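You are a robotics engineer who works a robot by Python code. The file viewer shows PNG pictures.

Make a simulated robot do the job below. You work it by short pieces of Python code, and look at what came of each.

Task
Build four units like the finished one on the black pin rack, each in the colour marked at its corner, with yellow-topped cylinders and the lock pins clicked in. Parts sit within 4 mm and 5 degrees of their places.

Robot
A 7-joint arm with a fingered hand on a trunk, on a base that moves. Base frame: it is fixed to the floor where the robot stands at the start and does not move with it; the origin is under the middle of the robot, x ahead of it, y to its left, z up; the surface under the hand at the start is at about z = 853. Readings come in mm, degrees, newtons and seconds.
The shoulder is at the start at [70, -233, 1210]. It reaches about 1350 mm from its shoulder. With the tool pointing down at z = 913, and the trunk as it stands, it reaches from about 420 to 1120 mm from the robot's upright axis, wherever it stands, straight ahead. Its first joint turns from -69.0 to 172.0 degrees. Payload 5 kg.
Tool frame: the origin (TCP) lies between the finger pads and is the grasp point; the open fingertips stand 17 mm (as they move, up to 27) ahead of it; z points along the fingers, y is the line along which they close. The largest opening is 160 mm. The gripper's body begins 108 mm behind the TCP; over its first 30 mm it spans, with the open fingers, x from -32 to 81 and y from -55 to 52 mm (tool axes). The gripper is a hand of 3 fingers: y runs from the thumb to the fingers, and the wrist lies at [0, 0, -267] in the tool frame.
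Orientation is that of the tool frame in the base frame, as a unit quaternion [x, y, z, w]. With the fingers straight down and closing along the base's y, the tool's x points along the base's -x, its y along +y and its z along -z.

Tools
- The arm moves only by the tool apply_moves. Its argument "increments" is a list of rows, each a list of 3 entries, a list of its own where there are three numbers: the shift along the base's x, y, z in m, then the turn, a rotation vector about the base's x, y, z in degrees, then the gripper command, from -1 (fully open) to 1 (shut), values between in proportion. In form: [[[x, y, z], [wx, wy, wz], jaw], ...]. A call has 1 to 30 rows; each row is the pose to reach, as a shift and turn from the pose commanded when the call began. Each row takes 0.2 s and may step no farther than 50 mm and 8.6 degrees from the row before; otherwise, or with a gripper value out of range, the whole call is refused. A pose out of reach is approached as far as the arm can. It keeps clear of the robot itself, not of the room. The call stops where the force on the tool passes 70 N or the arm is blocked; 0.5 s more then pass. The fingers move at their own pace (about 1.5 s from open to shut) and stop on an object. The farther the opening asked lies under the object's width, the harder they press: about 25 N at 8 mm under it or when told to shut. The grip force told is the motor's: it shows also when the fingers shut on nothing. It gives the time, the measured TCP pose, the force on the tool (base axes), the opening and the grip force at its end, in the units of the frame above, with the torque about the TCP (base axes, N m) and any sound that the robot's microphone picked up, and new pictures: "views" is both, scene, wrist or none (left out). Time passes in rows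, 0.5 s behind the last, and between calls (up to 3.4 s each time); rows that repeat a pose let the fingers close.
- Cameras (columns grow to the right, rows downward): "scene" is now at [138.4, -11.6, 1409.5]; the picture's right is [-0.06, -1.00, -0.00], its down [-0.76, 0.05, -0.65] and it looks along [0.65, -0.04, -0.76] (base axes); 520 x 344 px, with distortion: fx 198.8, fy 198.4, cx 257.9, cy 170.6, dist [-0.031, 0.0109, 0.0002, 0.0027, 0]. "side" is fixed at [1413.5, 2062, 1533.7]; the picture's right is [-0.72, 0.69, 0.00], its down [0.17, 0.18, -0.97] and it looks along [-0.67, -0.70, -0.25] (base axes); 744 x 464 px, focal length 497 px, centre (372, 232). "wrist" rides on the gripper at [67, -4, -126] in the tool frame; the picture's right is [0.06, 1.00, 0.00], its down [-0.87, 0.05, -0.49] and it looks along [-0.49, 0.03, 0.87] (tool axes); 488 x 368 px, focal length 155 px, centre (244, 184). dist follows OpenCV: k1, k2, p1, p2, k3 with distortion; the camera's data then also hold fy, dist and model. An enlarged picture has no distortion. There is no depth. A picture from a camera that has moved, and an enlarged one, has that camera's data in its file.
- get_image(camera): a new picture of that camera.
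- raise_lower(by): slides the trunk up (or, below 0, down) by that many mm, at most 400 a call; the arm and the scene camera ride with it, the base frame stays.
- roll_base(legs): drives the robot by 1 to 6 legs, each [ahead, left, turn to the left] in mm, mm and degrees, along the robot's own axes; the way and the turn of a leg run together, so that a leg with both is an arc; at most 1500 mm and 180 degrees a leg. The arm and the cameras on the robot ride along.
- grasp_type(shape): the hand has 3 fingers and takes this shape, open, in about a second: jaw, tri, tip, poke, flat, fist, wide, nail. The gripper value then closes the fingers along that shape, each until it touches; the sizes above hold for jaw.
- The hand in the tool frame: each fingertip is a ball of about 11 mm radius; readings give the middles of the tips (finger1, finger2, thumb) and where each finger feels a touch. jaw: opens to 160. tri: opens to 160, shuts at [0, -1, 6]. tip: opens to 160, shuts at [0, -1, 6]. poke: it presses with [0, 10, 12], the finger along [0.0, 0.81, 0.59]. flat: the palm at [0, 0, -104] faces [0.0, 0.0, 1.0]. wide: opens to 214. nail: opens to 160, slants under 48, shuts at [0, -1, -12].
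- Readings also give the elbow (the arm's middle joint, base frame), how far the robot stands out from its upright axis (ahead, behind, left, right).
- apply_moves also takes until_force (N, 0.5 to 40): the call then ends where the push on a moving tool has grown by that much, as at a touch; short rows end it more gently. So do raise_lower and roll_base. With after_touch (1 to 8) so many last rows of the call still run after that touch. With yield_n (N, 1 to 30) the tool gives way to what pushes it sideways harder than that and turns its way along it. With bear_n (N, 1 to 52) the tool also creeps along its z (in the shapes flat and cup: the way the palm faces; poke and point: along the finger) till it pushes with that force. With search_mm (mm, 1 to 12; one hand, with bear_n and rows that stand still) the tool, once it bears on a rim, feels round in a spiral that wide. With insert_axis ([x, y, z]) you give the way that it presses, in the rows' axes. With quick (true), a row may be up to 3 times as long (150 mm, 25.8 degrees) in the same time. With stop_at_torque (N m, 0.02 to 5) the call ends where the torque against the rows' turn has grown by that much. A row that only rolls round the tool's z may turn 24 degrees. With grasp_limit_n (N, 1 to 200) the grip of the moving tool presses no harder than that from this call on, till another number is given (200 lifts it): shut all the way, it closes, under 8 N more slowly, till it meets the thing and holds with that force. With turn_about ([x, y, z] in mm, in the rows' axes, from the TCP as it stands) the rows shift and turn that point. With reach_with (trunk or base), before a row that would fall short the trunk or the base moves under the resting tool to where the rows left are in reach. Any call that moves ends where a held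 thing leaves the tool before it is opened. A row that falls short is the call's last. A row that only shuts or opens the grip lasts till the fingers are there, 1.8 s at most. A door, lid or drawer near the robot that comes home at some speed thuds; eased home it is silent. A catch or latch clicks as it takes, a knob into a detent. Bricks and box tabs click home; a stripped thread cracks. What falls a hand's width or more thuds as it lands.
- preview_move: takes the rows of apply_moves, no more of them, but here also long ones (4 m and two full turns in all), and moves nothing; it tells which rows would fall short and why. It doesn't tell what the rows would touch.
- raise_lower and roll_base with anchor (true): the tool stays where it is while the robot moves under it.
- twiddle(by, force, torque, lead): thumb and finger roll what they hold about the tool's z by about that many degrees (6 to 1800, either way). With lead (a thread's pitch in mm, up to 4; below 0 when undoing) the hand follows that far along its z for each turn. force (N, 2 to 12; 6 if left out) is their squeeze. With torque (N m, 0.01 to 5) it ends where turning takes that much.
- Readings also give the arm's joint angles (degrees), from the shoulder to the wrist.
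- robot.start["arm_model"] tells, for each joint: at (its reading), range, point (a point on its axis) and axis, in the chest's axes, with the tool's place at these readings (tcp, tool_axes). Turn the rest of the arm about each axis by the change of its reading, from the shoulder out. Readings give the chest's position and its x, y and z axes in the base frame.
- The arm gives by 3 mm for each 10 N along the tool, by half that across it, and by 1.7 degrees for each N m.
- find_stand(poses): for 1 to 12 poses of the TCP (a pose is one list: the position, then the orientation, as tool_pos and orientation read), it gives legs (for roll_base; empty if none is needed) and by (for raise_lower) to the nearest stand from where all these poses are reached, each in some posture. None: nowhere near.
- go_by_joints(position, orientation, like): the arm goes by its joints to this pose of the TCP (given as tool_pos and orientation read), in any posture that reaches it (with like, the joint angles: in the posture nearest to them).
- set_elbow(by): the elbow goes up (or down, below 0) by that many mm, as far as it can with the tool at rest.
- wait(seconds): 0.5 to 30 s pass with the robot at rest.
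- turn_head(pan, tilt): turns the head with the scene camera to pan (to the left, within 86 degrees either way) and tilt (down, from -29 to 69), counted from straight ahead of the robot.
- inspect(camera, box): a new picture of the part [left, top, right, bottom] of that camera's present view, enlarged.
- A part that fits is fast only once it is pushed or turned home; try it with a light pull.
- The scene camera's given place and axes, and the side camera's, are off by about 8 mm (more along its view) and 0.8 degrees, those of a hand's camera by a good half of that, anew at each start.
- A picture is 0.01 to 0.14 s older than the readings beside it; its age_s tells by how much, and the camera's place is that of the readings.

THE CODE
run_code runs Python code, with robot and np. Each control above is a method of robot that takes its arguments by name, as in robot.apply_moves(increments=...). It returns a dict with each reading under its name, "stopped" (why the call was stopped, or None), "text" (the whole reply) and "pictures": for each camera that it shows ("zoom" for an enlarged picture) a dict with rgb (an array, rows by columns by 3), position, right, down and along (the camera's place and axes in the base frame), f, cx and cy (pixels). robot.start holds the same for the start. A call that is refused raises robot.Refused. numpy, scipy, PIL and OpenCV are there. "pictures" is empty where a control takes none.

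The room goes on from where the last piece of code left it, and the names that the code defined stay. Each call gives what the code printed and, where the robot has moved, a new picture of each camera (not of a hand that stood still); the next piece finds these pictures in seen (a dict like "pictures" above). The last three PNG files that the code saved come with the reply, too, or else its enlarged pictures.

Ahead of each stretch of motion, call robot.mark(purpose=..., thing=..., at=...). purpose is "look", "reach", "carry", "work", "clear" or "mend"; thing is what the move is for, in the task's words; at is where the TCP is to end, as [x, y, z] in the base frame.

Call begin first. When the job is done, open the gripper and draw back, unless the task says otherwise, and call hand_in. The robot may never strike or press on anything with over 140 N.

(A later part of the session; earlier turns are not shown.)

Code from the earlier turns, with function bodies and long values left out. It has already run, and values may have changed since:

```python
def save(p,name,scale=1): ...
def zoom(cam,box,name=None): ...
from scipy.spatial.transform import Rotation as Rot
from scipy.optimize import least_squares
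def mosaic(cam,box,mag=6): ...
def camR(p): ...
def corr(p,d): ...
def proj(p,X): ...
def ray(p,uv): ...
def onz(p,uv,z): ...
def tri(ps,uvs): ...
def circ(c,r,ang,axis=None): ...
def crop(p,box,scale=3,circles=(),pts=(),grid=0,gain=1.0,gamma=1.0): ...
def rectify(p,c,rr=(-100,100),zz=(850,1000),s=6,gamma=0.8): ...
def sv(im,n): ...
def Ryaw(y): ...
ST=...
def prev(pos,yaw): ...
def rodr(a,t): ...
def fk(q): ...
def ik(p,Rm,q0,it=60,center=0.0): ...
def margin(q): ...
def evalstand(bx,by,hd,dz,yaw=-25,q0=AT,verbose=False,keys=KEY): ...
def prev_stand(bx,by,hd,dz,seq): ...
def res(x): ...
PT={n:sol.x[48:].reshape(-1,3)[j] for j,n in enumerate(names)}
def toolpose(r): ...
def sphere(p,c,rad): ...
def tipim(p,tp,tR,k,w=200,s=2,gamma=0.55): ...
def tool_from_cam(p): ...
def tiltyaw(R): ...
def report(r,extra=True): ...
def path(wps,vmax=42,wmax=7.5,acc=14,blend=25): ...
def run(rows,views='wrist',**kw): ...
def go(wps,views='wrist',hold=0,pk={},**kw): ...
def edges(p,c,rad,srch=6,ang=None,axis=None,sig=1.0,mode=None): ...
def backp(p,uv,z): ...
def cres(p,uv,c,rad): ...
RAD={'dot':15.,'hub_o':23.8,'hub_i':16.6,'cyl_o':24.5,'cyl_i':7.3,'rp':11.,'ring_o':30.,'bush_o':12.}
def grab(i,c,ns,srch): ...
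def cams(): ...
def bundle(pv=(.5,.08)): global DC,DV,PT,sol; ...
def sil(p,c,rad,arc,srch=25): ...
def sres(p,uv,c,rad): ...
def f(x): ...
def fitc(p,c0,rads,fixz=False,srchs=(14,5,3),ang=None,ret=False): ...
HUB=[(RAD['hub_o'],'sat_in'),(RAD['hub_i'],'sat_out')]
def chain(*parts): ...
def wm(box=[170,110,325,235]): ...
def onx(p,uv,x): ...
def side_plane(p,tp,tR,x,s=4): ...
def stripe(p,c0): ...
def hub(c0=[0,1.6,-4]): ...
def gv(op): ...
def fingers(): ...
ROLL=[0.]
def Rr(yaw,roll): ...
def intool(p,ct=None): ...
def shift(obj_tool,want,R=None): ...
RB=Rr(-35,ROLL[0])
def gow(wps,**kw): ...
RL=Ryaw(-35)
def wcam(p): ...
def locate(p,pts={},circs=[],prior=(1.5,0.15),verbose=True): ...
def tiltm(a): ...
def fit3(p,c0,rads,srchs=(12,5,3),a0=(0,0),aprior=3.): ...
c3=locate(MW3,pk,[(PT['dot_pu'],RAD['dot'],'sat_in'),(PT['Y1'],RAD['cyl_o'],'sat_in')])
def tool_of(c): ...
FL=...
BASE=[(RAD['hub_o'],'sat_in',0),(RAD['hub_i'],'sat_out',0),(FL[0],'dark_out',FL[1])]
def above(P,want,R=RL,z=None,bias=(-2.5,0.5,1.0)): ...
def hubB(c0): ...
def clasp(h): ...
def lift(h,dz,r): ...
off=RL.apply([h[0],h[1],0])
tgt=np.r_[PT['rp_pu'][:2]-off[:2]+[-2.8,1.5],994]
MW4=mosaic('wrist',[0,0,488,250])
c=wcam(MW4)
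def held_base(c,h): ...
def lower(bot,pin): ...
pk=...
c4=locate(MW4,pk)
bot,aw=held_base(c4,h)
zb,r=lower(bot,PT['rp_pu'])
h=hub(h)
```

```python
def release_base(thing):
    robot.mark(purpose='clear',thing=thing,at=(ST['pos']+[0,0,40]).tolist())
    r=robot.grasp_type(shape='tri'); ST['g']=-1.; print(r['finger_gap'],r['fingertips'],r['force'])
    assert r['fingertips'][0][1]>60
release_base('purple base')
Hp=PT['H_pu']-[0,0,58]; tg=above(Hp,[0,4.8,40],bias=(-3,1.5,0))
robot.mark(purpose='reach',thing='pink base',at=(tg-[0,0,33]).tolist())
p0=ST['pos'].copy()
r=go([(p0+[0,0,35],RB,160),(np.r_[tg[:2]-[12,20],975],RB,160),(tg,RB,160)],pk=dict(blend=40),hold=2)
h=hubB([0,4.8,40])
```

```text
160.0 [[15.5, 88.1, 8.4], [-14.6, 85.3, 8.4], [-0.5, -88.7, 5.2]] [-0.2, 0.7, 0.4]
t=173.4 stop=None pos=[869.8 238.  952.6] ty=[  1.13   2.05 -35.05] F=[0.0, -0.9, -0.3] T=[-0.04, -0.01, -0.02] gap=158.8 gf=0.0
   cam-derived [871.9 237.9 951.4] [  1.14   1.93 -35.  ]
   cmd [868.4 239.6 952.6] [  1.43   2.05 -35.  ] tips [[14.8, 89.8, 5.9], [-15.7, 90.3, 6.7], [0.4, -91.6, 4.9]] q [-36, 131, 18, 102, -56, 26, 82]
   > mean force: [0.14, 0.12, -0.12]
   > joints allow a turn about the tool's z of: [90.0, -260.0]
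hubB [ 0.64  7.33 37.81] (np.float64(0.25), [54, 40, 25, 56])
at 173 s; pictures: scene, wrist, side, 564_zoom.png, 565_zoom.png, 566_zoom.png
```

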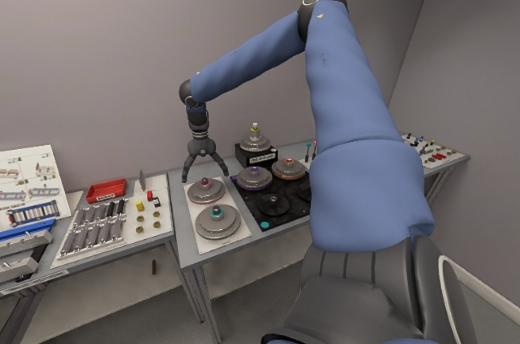

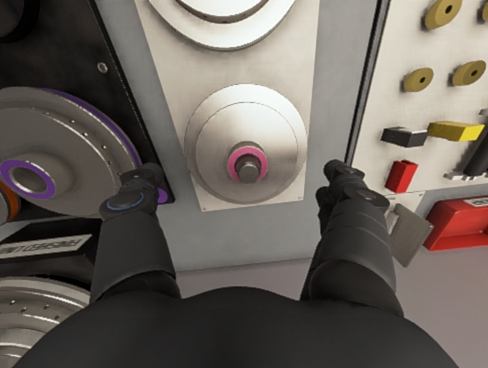

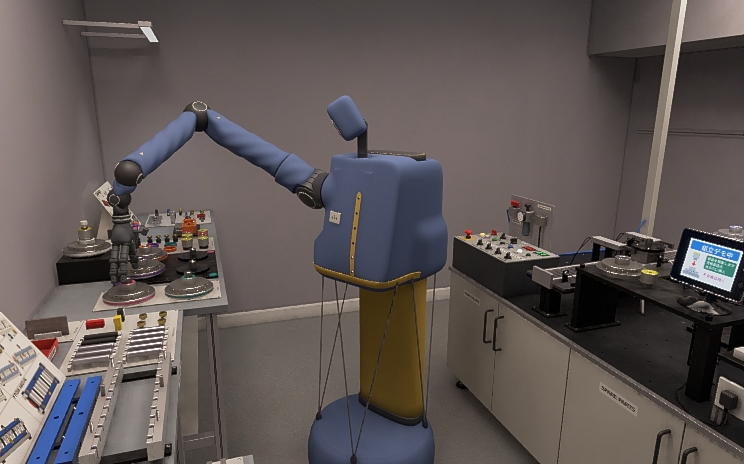

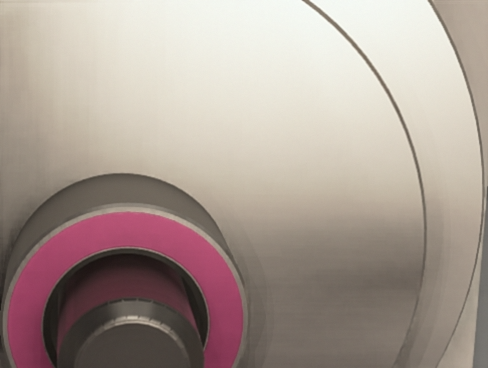

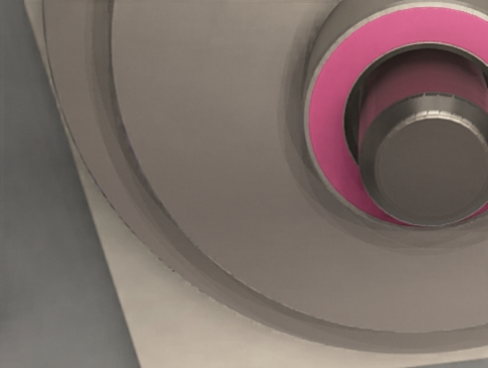

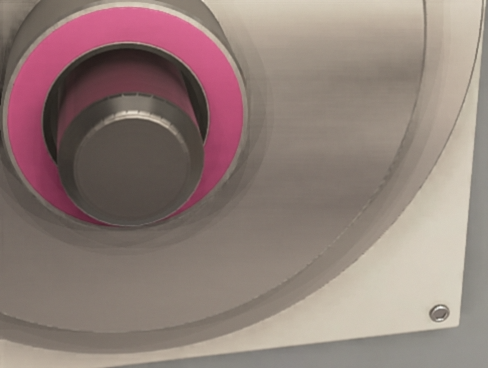

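```python
h,r=clasp(h)
def lift_long(h,dz,r):
    f=np.array(r['force']); p0=ST['pos']+np.r_[f[:2]*0.2,0]
    r=gow([(p0+[0,0,10],RB,2.5),(p0+[0,0,dz],RB,5)],pk=dict(acc=5),until_force=25); ST['R']=RB
    h2=hub(h)
    assert abs(h2[2]-h[2])<1.5 and not r['stopped'] and r['force'][2]<-15
    return h2
robot.mark(purpose='carry',thing='pink base',at=[492,-58,942])
h=lift_long(h,92,r)
```

```text
t=174.7 stop=None pos=[870.4 240.7 921.5] ty=[  1.13   2.05 -35.05] F=[-0.6, 0.5, 0.0] T=[-0.01, 0.05, 0.0] gap=158.8 gf=0.0
   cam-derived [872.8 240.8 920.5] [  1.28   1.87 -34.88]
   cmd [869.4 242.  922. ] [  1.43   2.05 -35.  ] tips [[14.8, 89.8, 5.9], [-15.7, 90.3, 6.7], [0.4, -91.6, 4.9]] q [-39, 131, 19, 103, -54, 24, 83]
   > mean force: [0.14, 0.44, -0.07]
   > joints allow a turn about the tool's z of: [90.0, -260.0]
hub [-0.49  4.56  6.65] (np.float64(0.24), [48, 40])
transient [-16.8, -21.0, 6.8]
t=178.1 stop=None pos=[869.3 240.  921.8] ty=[  0.74   1.57 -35.38] F=[-5.9, -3.2, 5.9] T=[-0.31, 0.28, -0.09] gap=0.0 gf=0.0
   cmd [869.4 242.  922. ] [  1.43   2.05 -35.  ] tips [[15.1, 34.6, 19.9], [-14.7, 36.9, 21.1], [0.6, -24.6, 18.2]] q [-39, 131, 19, 102, -54, 24, 83]
   > mean force: [-10.34, -10.35, 6.18]
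   > touch: [[10.8, 29.4, 17.8], [-11.8, 30.4, 18.2], [-1.2, -17.2, 14.9]]
hub [-0.84  7.9   8.05] (np.float64(0.27), [34, 39])
t=182.8 stop=None pos=[ 868.6  239.8 1006.2] ty=[  1.09   1.94 -35.05] F=[-0.6, -0.5, -16.9] T=[-0.08, 0.12, 0.0] gap=0.0 gf=0.1
   cam-derived [ 871.6  239.6 1006.4] [  1.02   1.75 -34.93]
   cmd [ 868.2  241.4 1014. ] [  1.43   2.05 -35.  ] tips [[15.1, 34.6, 19.9], [-14.7, 36.9, 21.1], [0.6, -24.6, 18.2]] q [-32, 132, 18, 102, -59, 30, 81]
   > touch: [[10.8, 29.2, 18.1], [-11.7, 30.0, 18.5], [-0.9, -17.7, 16.0]]
   > joints allow a turn about the tool's z of: [90.0, -260.0]
hub [-1.2   7.85  9.36] (np.float64(0.26), [43, 60])
at 183 s; pictures: scene, wrist, side, 569_zoom.png, 572_zoom.png, 574_zoom.png
```

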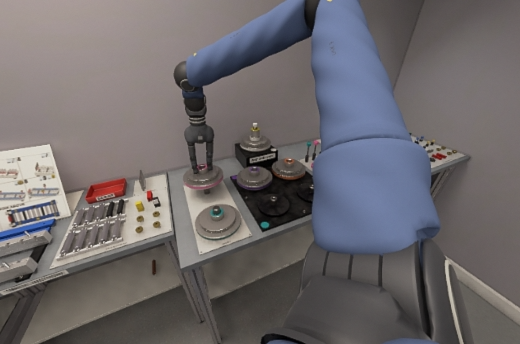

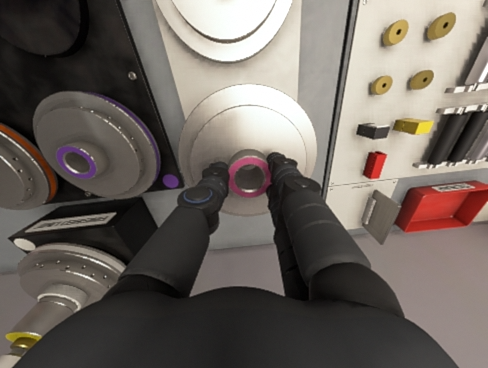

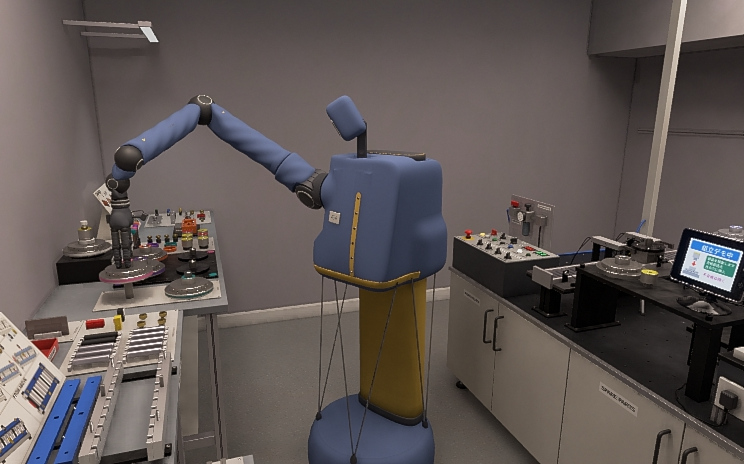

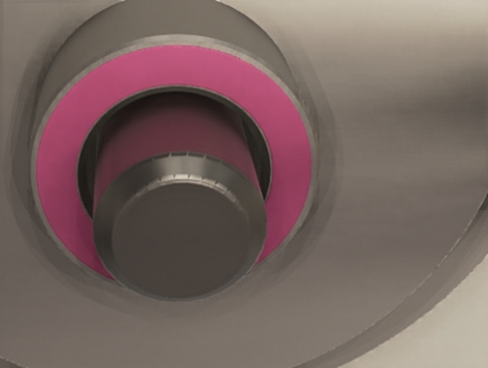

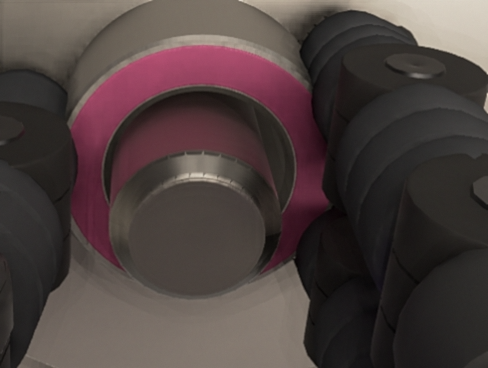

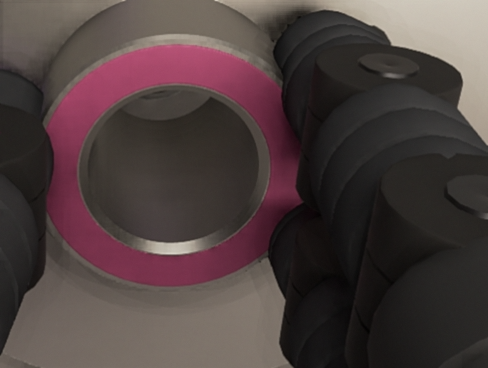

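```python
off=RL.apply([h[0],h[1],0])
tgt=np.r_[PT['rp_pi'][:2]-off[:2]+[-2.6,2.2],994]
p0=ST['pos'].copy()
r=gow([(p0+[0,0,20],RB,10),(np.r_[tgt[:2]+[45,35],1028],RB,30),(tgt,RB,16)],pk=dict(acc=6.5,blend=40),hold=2)
h=hub(h)
MW5=mosaic('wrist',[0,0,488,250])
def overlay(M,name='a.png',s=0.6):
    sv(crop(wcam(M),[0,0,3000,3000],s,circles=[(PT[n],r_) for n in PT for r_ in ([15] if n.startswith('dot') else [11] if n.startswith('rp') else [8] if n[1]=='s' else [])],gamma=0.8),name)
overlay(MW5)
```

```text
t=188.5 stop=None pos=[490.5 -58.6 986.7] ty=[  1.09   1.94 -35.05] F=[-0.1, 1.1, -17.5] T=[-0.09, 0.09, 0.02] gap=0.0 gf=0.2
   cam-derived [492.4 -59.6 988. ] [  1.09   1.64 -34.89]
   cmd [489.8 -57.7 994. ] [  1.43   2.05 -35.  ] tips [[15.1, 34.6, 19.9], [-14.7, 36.9, 21.1], [0.6, -24.6, 18.2]] q [32, 129, -52, 116, -63, 24, 46]
   > mean force: [-0.17, -0.22, -17.93]
   > touch: [[11.0, 28.1, 17.6], [-11.7, 29.8, 17.1], [-0.9, -17.1, 16.2]]
   > joints allow a turn about the tool's z of: [130.0, -230.0]
hub [-1.52  7.86  9.63] (np.float64(0.24), [43, 60])
at 189 s; pictures: scene, wrist, side, a.png
```

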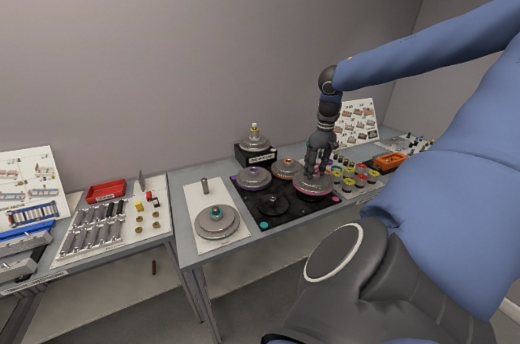

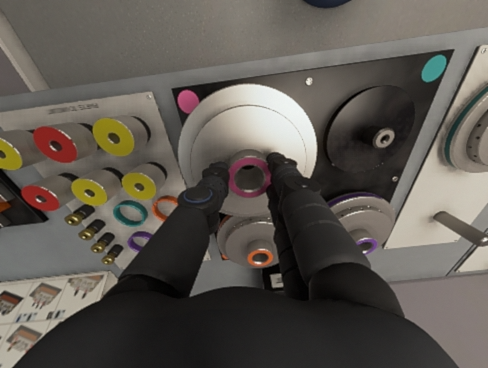

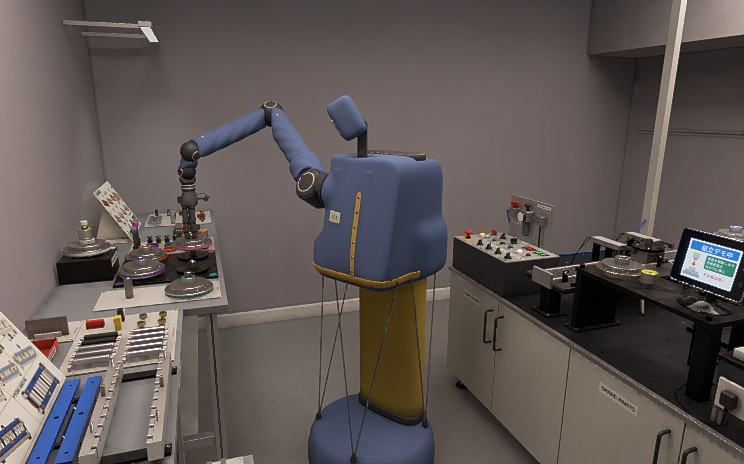

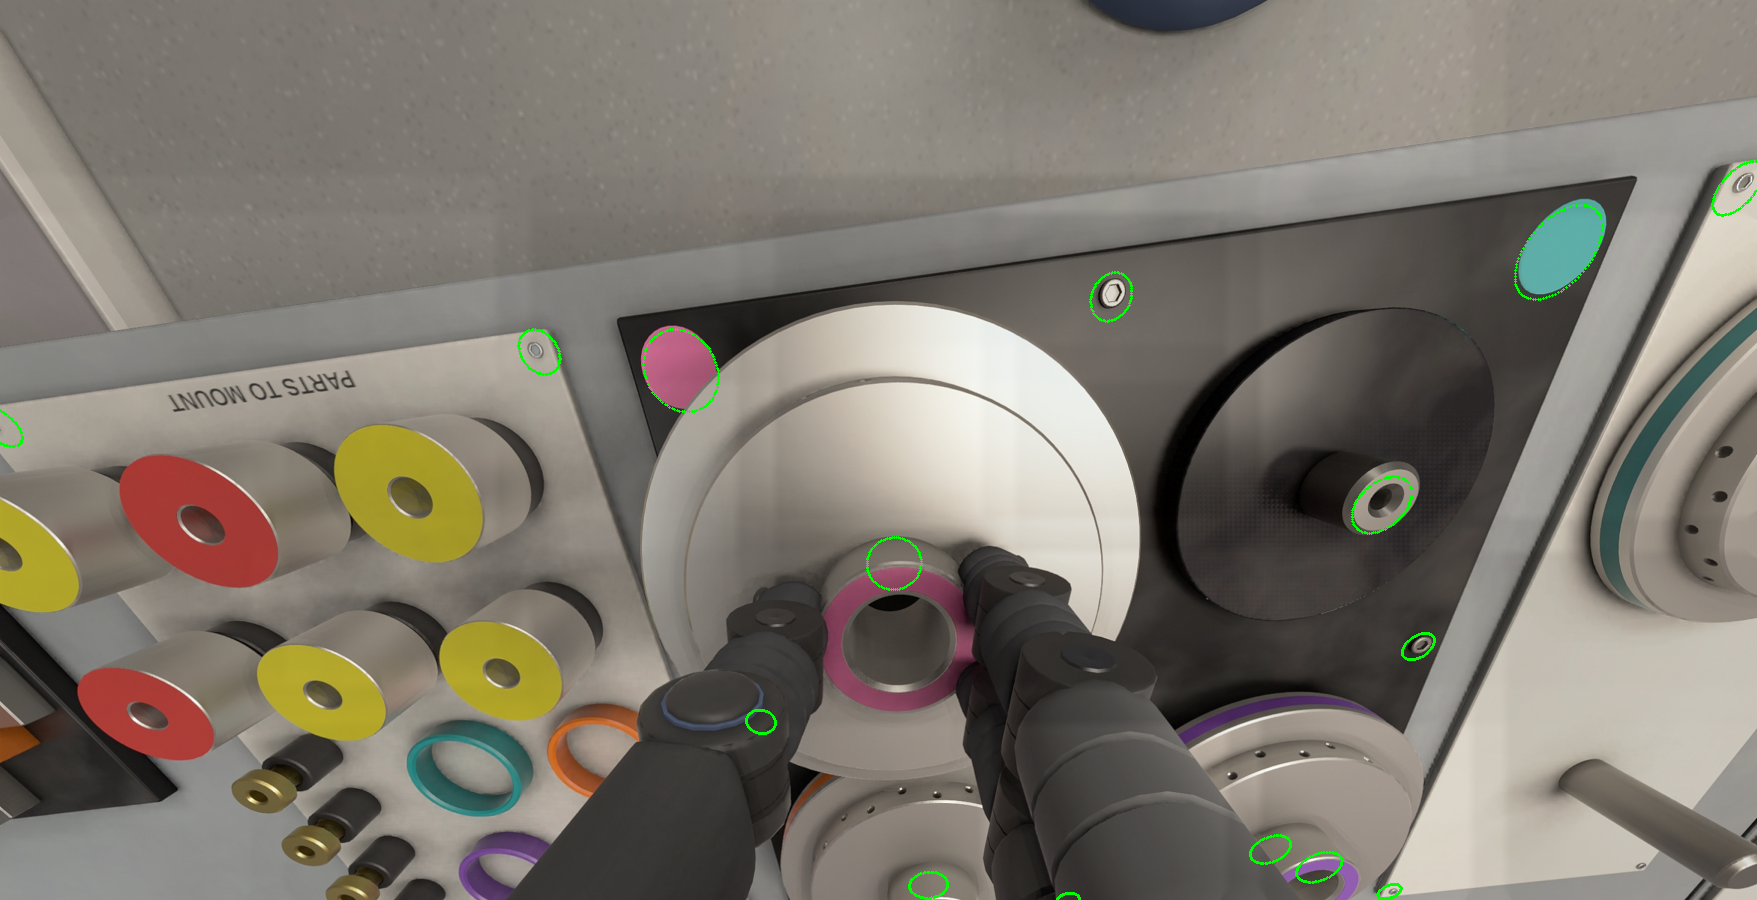

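```python
pk={k:(np.array(v)+0.5)/0.6 for k,v in {'rs_f':(1113,293),'rs_l':(1421,645),'rp_te':(1385,499),'ts_fl':(535,349),'bs_fr':(1744,182)}.items()}
c5=locate(MW5,pk,[(PT[n],RAD['dot'],'sat_in') for n in ('dot_te','dot_pi')]+[(PT[n],RAD['cyl_o'],'sat_in') for n in ('Y1','Y3','R2','Y2')])
bot,aw=held_base(c5,h)
assert np.linalg.norm(PT['rp_pi'][:2]-bot[:2])<6 and np.abs(aw).max()<1.5
zb,r=lower(bot,PT['rp_pi'])
h=hub(h)
```

```text
locate: shift [ 1.44 -0.94 -1.31] rot [0.08 0.04 0.1 ] rms 0.23 [60, 47, 60, 60, 60, 60]
tool [491.3 -61.8 985.7] hub [497.  -56.3 976. ] lean [ 0.08 -0.22] (np.float64(0.24), [43, 60, 41, 34]) bottom [496.9 -56.  918. ]
d [1.04089986 1.90926843 0.        ] dz 44.02960053848551
t=191.6 stop=None pos=[491.8 -57.6 943.5] ty=[  1.31   1.87 -35.02] F=[0.5, 0.9, 3.8] T=[-0.06, 0.04, 0.0] gap=0.0 gf=0.2
   cam-derived [493.1 -56.5 943.1] [  1.19   1.82 -34.89]
   cmd [490.9 -55.8 943. ] [  1.43   2.05 -35.  ] tips [[15.1, 34.6, 19.9], [-14.7, 36.9, 21.1], [0.6, -24.6, 18.2]] q [33, 126, -55, 117, -60, 21, 47]
   > touch: [[10.7, 28.4, 18.2], [-11.4, 29.6, 16.4], [-1.1, -16.7, 16.2]]
   > joints allow a turn about the tool's z of: [130.0, -230.0]
bottom z 874.8296005384855
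hub [-1.41  8.    8.95] (np.float64(0.23), [42, 60])
at 192 s; pictures: scene, wrist, side, 615_zoom.png
```

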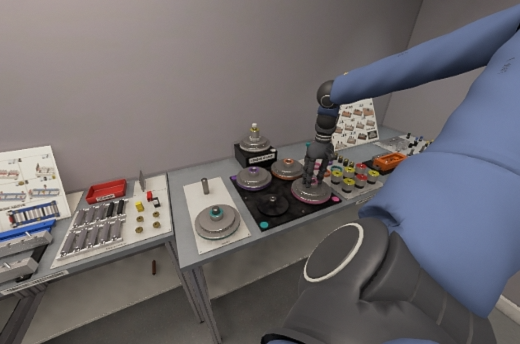

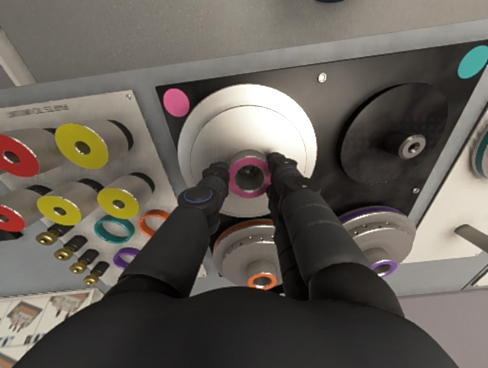

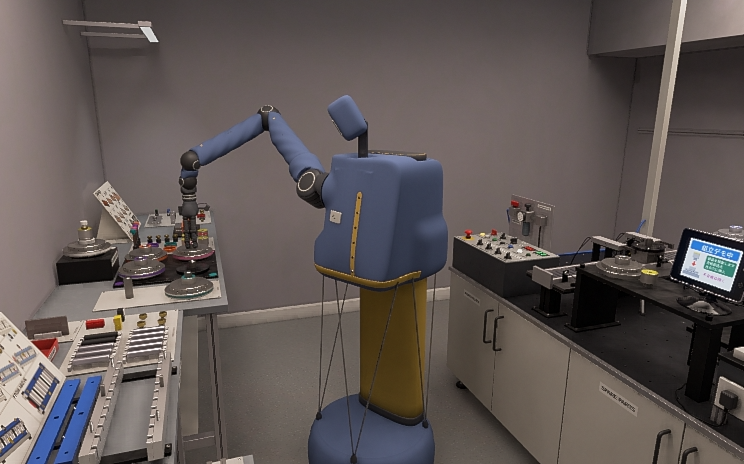

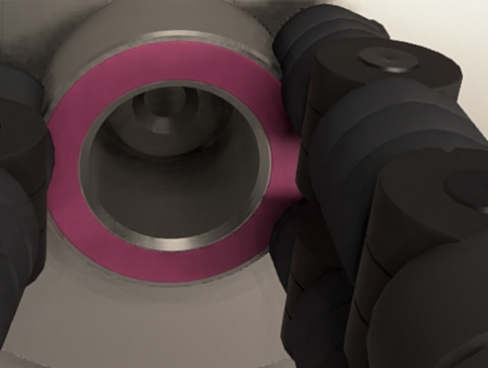

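```python
release_base('pink base')
Hp=PT['H_or']-[0,0,58]; tg=above(Hp,[0,4.8,40],bias=(-2,2.5,0.5))
robot.mark(purpose='reach',thing='teal base',at=(tg-[0,0,33]).tolist())
p0=ST['pos'].copy()
r=go([(p0+[0,0,35],RB,160),(np.r_[tg[:2]-[12,22],975],RB,160),(tg,RB,160)],pk=dict(blend=40),hold=2)
h=hubB([0,4.8,40])
assert np.hypot(h[0],h[1]-4.8)<6 and abs(h[2]-40)<4
h,r=clasp(h)
robot.mark(purpose='carry',thing='teal base',at=[574,118,942])
h=lift_long(h,94,r)
```

```text
160.1 [[15.1, 84.5, 8.7], [-15.2, 89.1, 8.0], [-0.5, -89.4, 6.8]] [0.1, -0.8, -0.5]
t=196.3 stop=None pos=[683.2 325.3 951.7] ty=[  1.24   2.01 -35.05] F=[-0.3, 0.0, -0.2] T=[0.01, -0.02, 0.02] gap=159.0 gf=0.0
   cam-derived [685.7 326.1 951.2] [  1.27   1.94 -34.91]
   cmd [683.5 326.8 953.1] [  1.43   2.05 -35.  ] tips [[14.6, 90.7, 5.9], [-15.6, 89.9, 7.5], [0.2, -91.6, 5.4]] q [-23, 125, 16, 131, -58, 16, 99]
   > mean force: [-0.22, 0.14, 0.15]
   > joints allow a turn about the tool's z of: [70.0, -270.0]
hubB [-1.08  6.28 37.7 ] (np.float64(0.49), [53, 40, 26, 58])
t=197.6 stop=None pos=[685.  326.7 920.8] ty=[  1.24   2.01 -35.05] F=[-0.7, 0.1, 0.1] T=[0.01, 0.01, 0.01] gap=159.0 gf=0.0
   cam-derived [687.9 325.7 922.5] [  1.19   1.94 -34.88]
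   cmd [685.2 327.4 922.6] [  1.43   2.05 -35.  ] tips [[14.6, 90.7, 5.9], [-15.6, 89.9, 7.5], [0.2, -91.6, 5.4]] q [-26, 125, 16, 131, -56, 14, 99]
   > mean force: [0.71, -0.1, 0.0]
   > joints allow a turn about the tool's z of: [70.0, -270.0]
hub [0.16 4.66 7.68] (np.float64(0.25), [48, 40])
transient [-17.4, -24.7, 5.1]
t=201.0 stop=None pos=[682.6 325.2 922.6] ty=[  0.81   1.43 -35.02] F=[-5.7, -4.0, 4.6] T=[-0.26, 0.24, 0.05] gap=0.1 gf=0.0
   cmd [685.2 327.4 922.6] [  1.43   2.05 -35.  ] tips [[15.3, 33.6, 20.2], [-15.4, 36.5, 20.1], [0.1, -24.9, 18.2]] q [-26, 125, 16, 130, -57, 14, 99]
   > mean force: [-10.66, -11.82, 5.16]
   > touch: [[10.7, 29.7, 18.0], [-12.4, 29.5, 17.2], [-0.6, -17.1, 16.0]]
hub [-0.29  8.05  8.28] (np.float64(0.49), [34, 39])
t=205.9 stop=None pos=[ 685.   324.3 1010.2] ty=[  0.91   1.75 -35.02] F=[-0.1, 0.3, -17.3] T=[-0.15, 0.09, 0.0] gap=0.1 gf=0.2
   cam-derived [ 686.8  324.9 1009.4] [  1.09   1.78 -34.93]
   cmd [ 684.   326.6 1016.6] [  1.43   2.05 -35.  ] tips [[15.3, 33.6, 20.2], [-15.4, 36.5, 20.1], [0.1, -24.9, 18.2]] q [-17, 126, 17, 130, -61, 23, 98]
   > touch: [[10.5, 28.5, 17.4], [-11.8, 29.8, 16.3], [-0.9, -16.6, 15.7]]
   > joints allow a turn about the tool's z of: [70.0, -270.0]
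hub [-0.96  8.26  9.86] (np.float64(0.54), [42, 60])
Traceback (most recent call last):
  File "code72", line 11, in <module>
    h=lift_long(h,94,r)
  File "code69", line 7, in lift_long
    assert abs(h2[2]-h[2])<1.5 and not r['stopped'] and r['force'][2]<-15
           ^^^^^^^^^^^^^^^^^^^^^^^^^^^^^^^^^^^^^^^^^^^^^^^^^^^^^^^^^^^^^^
AssertionError
at 206 s; pictures: scene, wrist, side, 626_zoom.png, 629_zoom.png, 631_zoom.png
```

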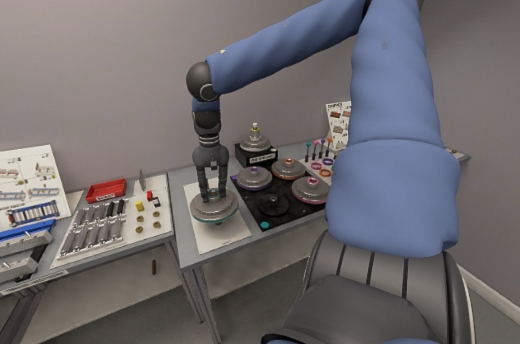

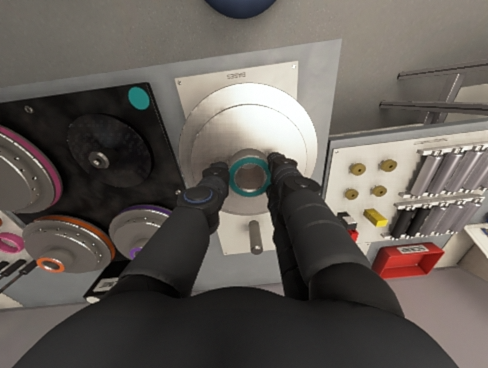

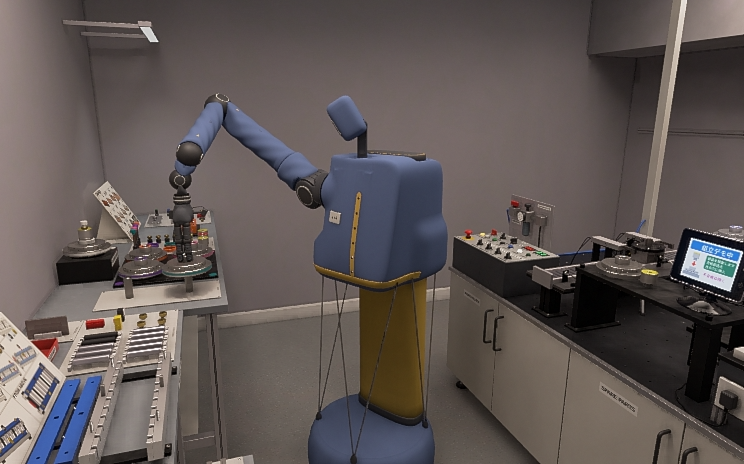

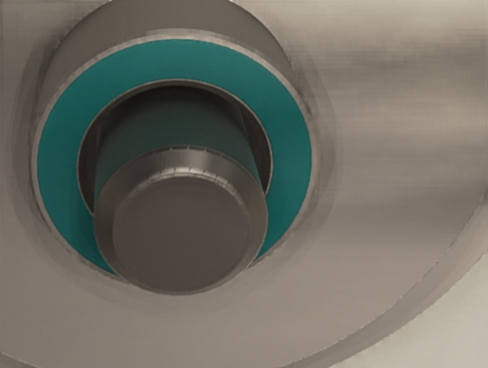

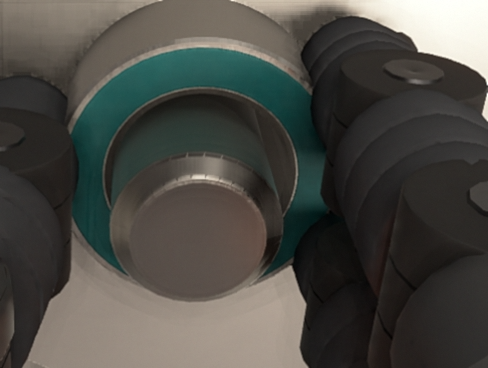

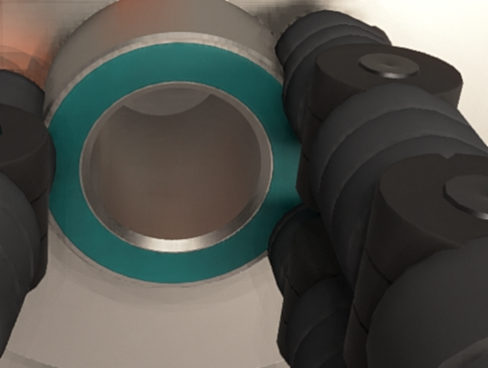

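```python
h=np.array([-0.96,8.26,9.86]); off=RL.apply([h[0],h[1],0])
tgt=np.r_[PT['rp_te'][:2]-off[:2]+[-2.2,3.0],994]
p0=ST['pos'].copy()
r=gow([(p0+[-8,-15,6],RB,14),(np.r_[tgt[:2]+[14,28],1016],RB,26),(tgt,RB,16)],pk=dict(acc=6,blend=40),hold=2)
h=hub(h)
MW6=mosaic('wrist',[0,30,400,250]); overlay(MW6)
```

```text
t=209.8 stop=None pos=[573.3 118.3 987.3] ty=[  0.91   1.75 -35.02] F=[0.0, -0.2, -17.8] T=[-0.14, 0.09, -0.02] gap=0.1 gf=0.1
   cam-derived [575.4 117.5 986.6] [  1.09   1.7  -34.99]
   cmd [572.  118.3 994. ] [  1.43   2.05 -35.  ] tips [[15.3, 33.6, 20.2], [-15.4, 36.5, 20.1], [0.1, -24.9, 18.2]] q [22, 120, -28, 128, -68, 20, 71]
   > mean force: [-0.38, -0.05, -18.06]
   > touch: [[10.6, 28.9, 17.3], [-12.3, 29.9, 16.7], [-1.3, -17.3, 16.7]]
   > joints allow a turn about the tool's z of: [100.0, -240.0]
hub [-1.1   8.24  9.92] (np.float64(0.53), [42, 60])
at 210 s; pictures: scene, wrist, side, a.png
```

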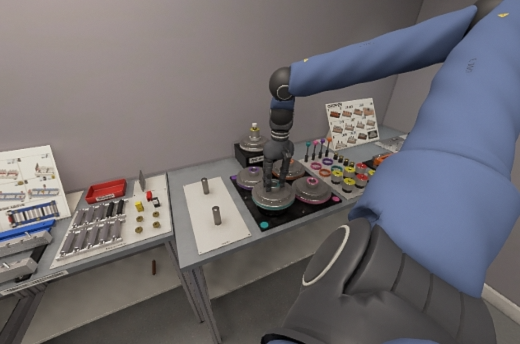

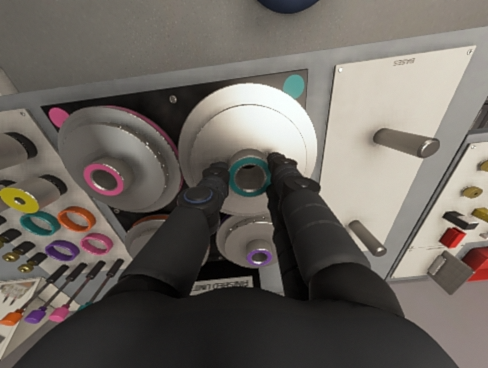

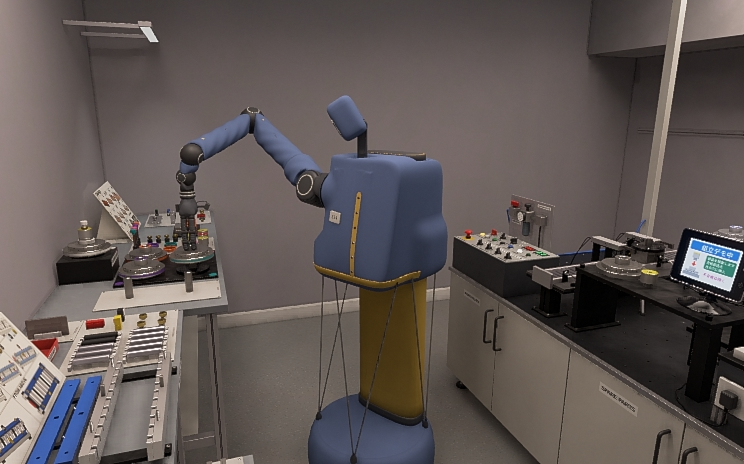

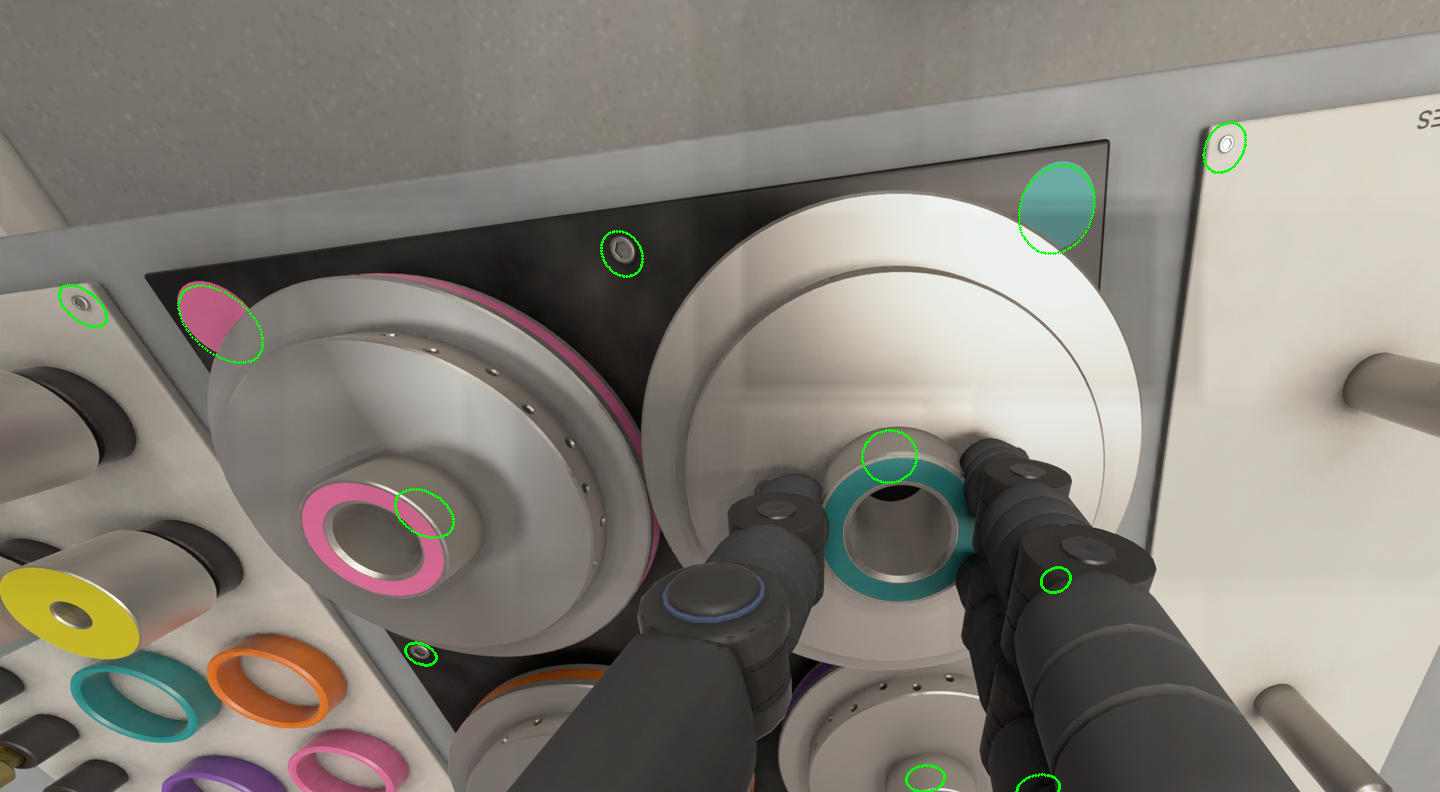

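```python
pk={k:(np.array(v)+0.5)/0.6 for k,v in {'rs_f':(622,249),'rs_r':(420,652),'ts_fl':(80,302),'bs_fr':(1226,144)}.items()}
c6=locate(MW6,pk,[(PT[n],RAD['dot'],'sat_in') for n in ('dot_te','dot_pi')]+[(PT[n],RAD['cyl_o'],'sat_in') for n in ('Y1',)])
print('pink hub',fitc(c6,np.r_[PT['rp_pi'][:2],932],HUB))
bot,aw=held_base(c6,h)
assert np.linalg.norm(PT['rp_te'][:2]-bot[:2])<6 and np.abs(aw).max()<1.5
zb,r=lower(bot,PT['rp_te'])
h=hub(h)
```

```text
locate: shift [ 0.86 -1.11  0.39] rot [-0.03  0.06 -0.01] rms 0.19 [47, 37, 53]
pink hub (array([498.4145119 , -52.91655379, 933.11358623]), (np.float64(0.25), [60, 60]))
tool [573.9 115.1 986.2] hub [579.4 121.2 976.5] lean [ 0.31 -0.38] (np.float64(0.34), [42, 60, 39, 30]) bottom [579.1 121.6 918.5]
d [ 0.642602   -0.08102408  0.        ] dz 44.492515956471834
t=212.9 stop=None pos=[573.2 117.  943.7] ty=[  1.2    1.9  -35.05] F=[-5.2, 1.2, 5.0] T=[-0.07, 0.07, 0.01] gap=0.1 gf=0.1
   cam-derived [574.5 116.9 942.8] [  1.31   1.74 -34.9 ]
   cmd [572.6 118.3 942.5] [  1.43   2.05 -35.  ] tips [[15.3, 33.6, 20.2], [-15.4, 36.5, 20.1], [0.2, -24.5, 18.1]] q [21, 118, -31, 129, -65, 16, 71]
   > touch: [[10.7, 29.5, 17.6], [-11.6, 29.4, 16.0], [-1.4, -16.8, 16.2]]
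   > joints allow a turn about the tool's z of: [100.0, -240.0]
bottom z 874.8925159564719
hub [-0.81  8.36  8.97] (np.float64(0.49), [42, 60])
at 213 s; pictures: scene, wrist, side, 661_zoom.png
```

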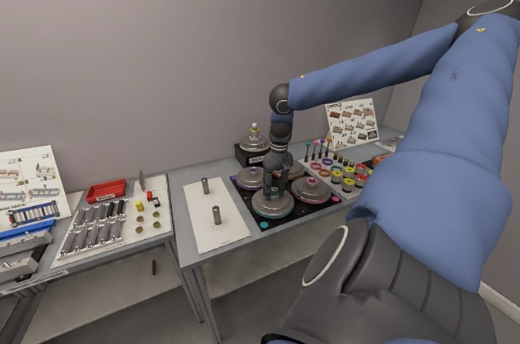

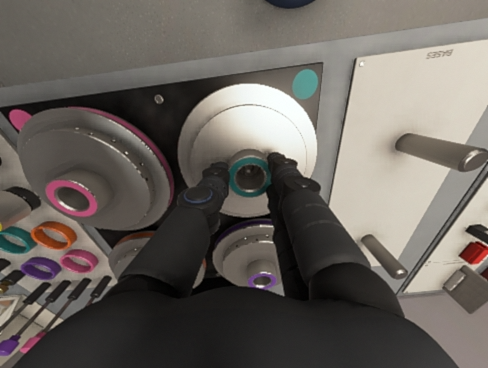

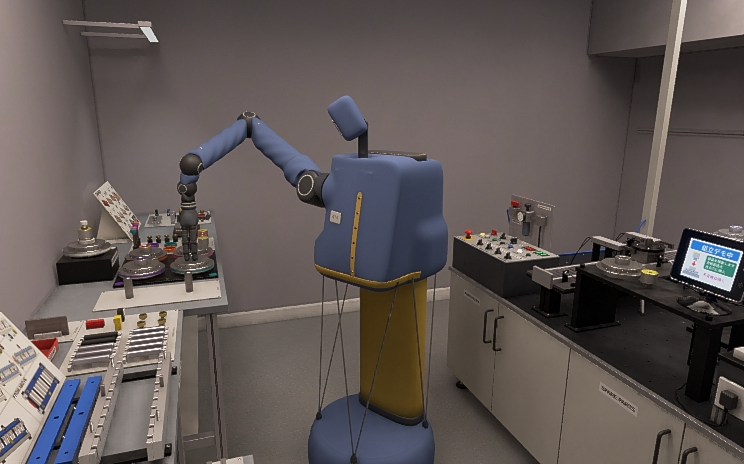

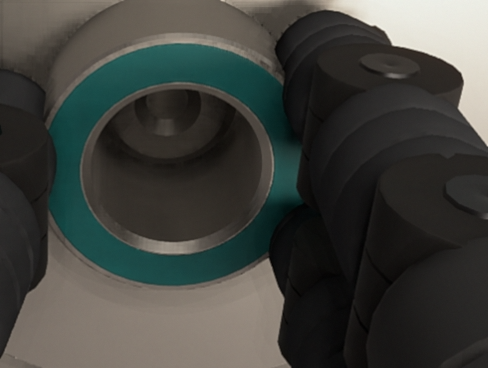

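```python
cs=cams()
def fit_multi(views,c0,r0,mode,dz=0,srch=4,angf=None):
    c=np.array(c0,float)+[0,0,dz]; rr=r0
    for it in range(2):
        Es=[(v,edges(v,c,rr,srch,mode=mode,ang=None if angf is None else angf(v,c))) for v in views]
        so=least_squares(lambda x:np.concatenate([cres(v,e,x[:3],x[3]) for v,e in Es if len(e)]),np.r_[c,rr],loss='cauchy'); c,rr=so.x[:3],so.x[3]
    return c.round(2),round(rr,2),np.median(np.abs(so.fun)).round(2),[len(e) for v,e in Es]
def far(v,c,w=75): d=c[:2]-v['position'][:2]; return np.degrees(np.arctan2(d[1],d[0]))+np.arange(-w,w+1,4.)
def near(v,c,w=75): return far(v,c,w)+180
for n in ('R_or','R_te','R_pi','R_pu'):
    print(n,'outer top (far side)',fit_multi([cs[0],cs[2],c3,cs[1]],PT[n],30,'sat_in',angf=far),'inner top (near)',fit_multi([cs[0],cs[2],c3],PT[n],26,'sat_out',angf=near),'outer bottom',fit_multi([cs[0],c3,cs[2]],PT[n],30,'sat_in',dz=-15,angf=near))
ims=[crop(c3,[proj(c3,PT[n])[0][0]-200,proj(c3,PT[n])[0][1]-190,proj(c3,PT[n])[0][0]+200,proj(c3,PT[n])[0][1]+190],2,circles=[(PT[n],30),(PT[n],26),(PT[n]-[0,0,15],30,(255,0,0))]) for n in ('R_or','R_pi')]
sv(np.hstack(ims),'a.png')
```

```text
R_or outer top (far side) (array([ 522.39, -255.69,  869.71]), np.float64(29.54), np.float64(0.32), [38, 38, 38, 38]) inner top (near) (array([ 522.3 , -256.09,  868.47]), np.float64(25.24), np.float64(0.2), [38, 38, 38]) outer bottom (array([ 522.89, -255.03,  856.93]), np.float64(29.55), np.float64(0.44), [16, 38, 29])
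R_te outer top (far side) (array([ 488.62, -328.52,  868.91]), np.float64(29.68), np.float64(0.33), [38, 38, 38, 38]) inner top (near) (array([ 488.68, -328.78,  868.4 ]), np.float64(25.4), np.float64(0.21), [36, 38, 38]) outer bottom (array([ 488.79, -328.67,  854.79]), np.float64(29.43), np.float64(0.41), [19, 32, 38])
R_pi outer top (far side) (array([ 589.76, -289.78,  869.91]), np.float64(29.39), np.float64(0.27), [38, 38, 38, 38]) inner top (near) (array([ 589.78, -290.26,  868.61]), np.float64(25.32), np.float64(0.03), [38, 38, 38]) outer bottom (array([ 589.86, -289.72,  855.3 ]), np.float64(29.37), np.float64(0.38), [38, 36, 38])
R_pu outer top (far side) (array([ 560.51, -375.66,  869.13]), np.float64(29.43), np.float64(0.27), [38, 38, 38, 38]) inner top (near) (array([ 560.51, -375.9 ,  868.51]), np.float64(25.49), np.float64(0.19), [38, 38, 38]) outer bottom (array([ 560.77, -375.85,  855.45]), np.float64(29.91), np.float64(0.22), [38, 32, 38])
at 213 s; pictures: a.png
```

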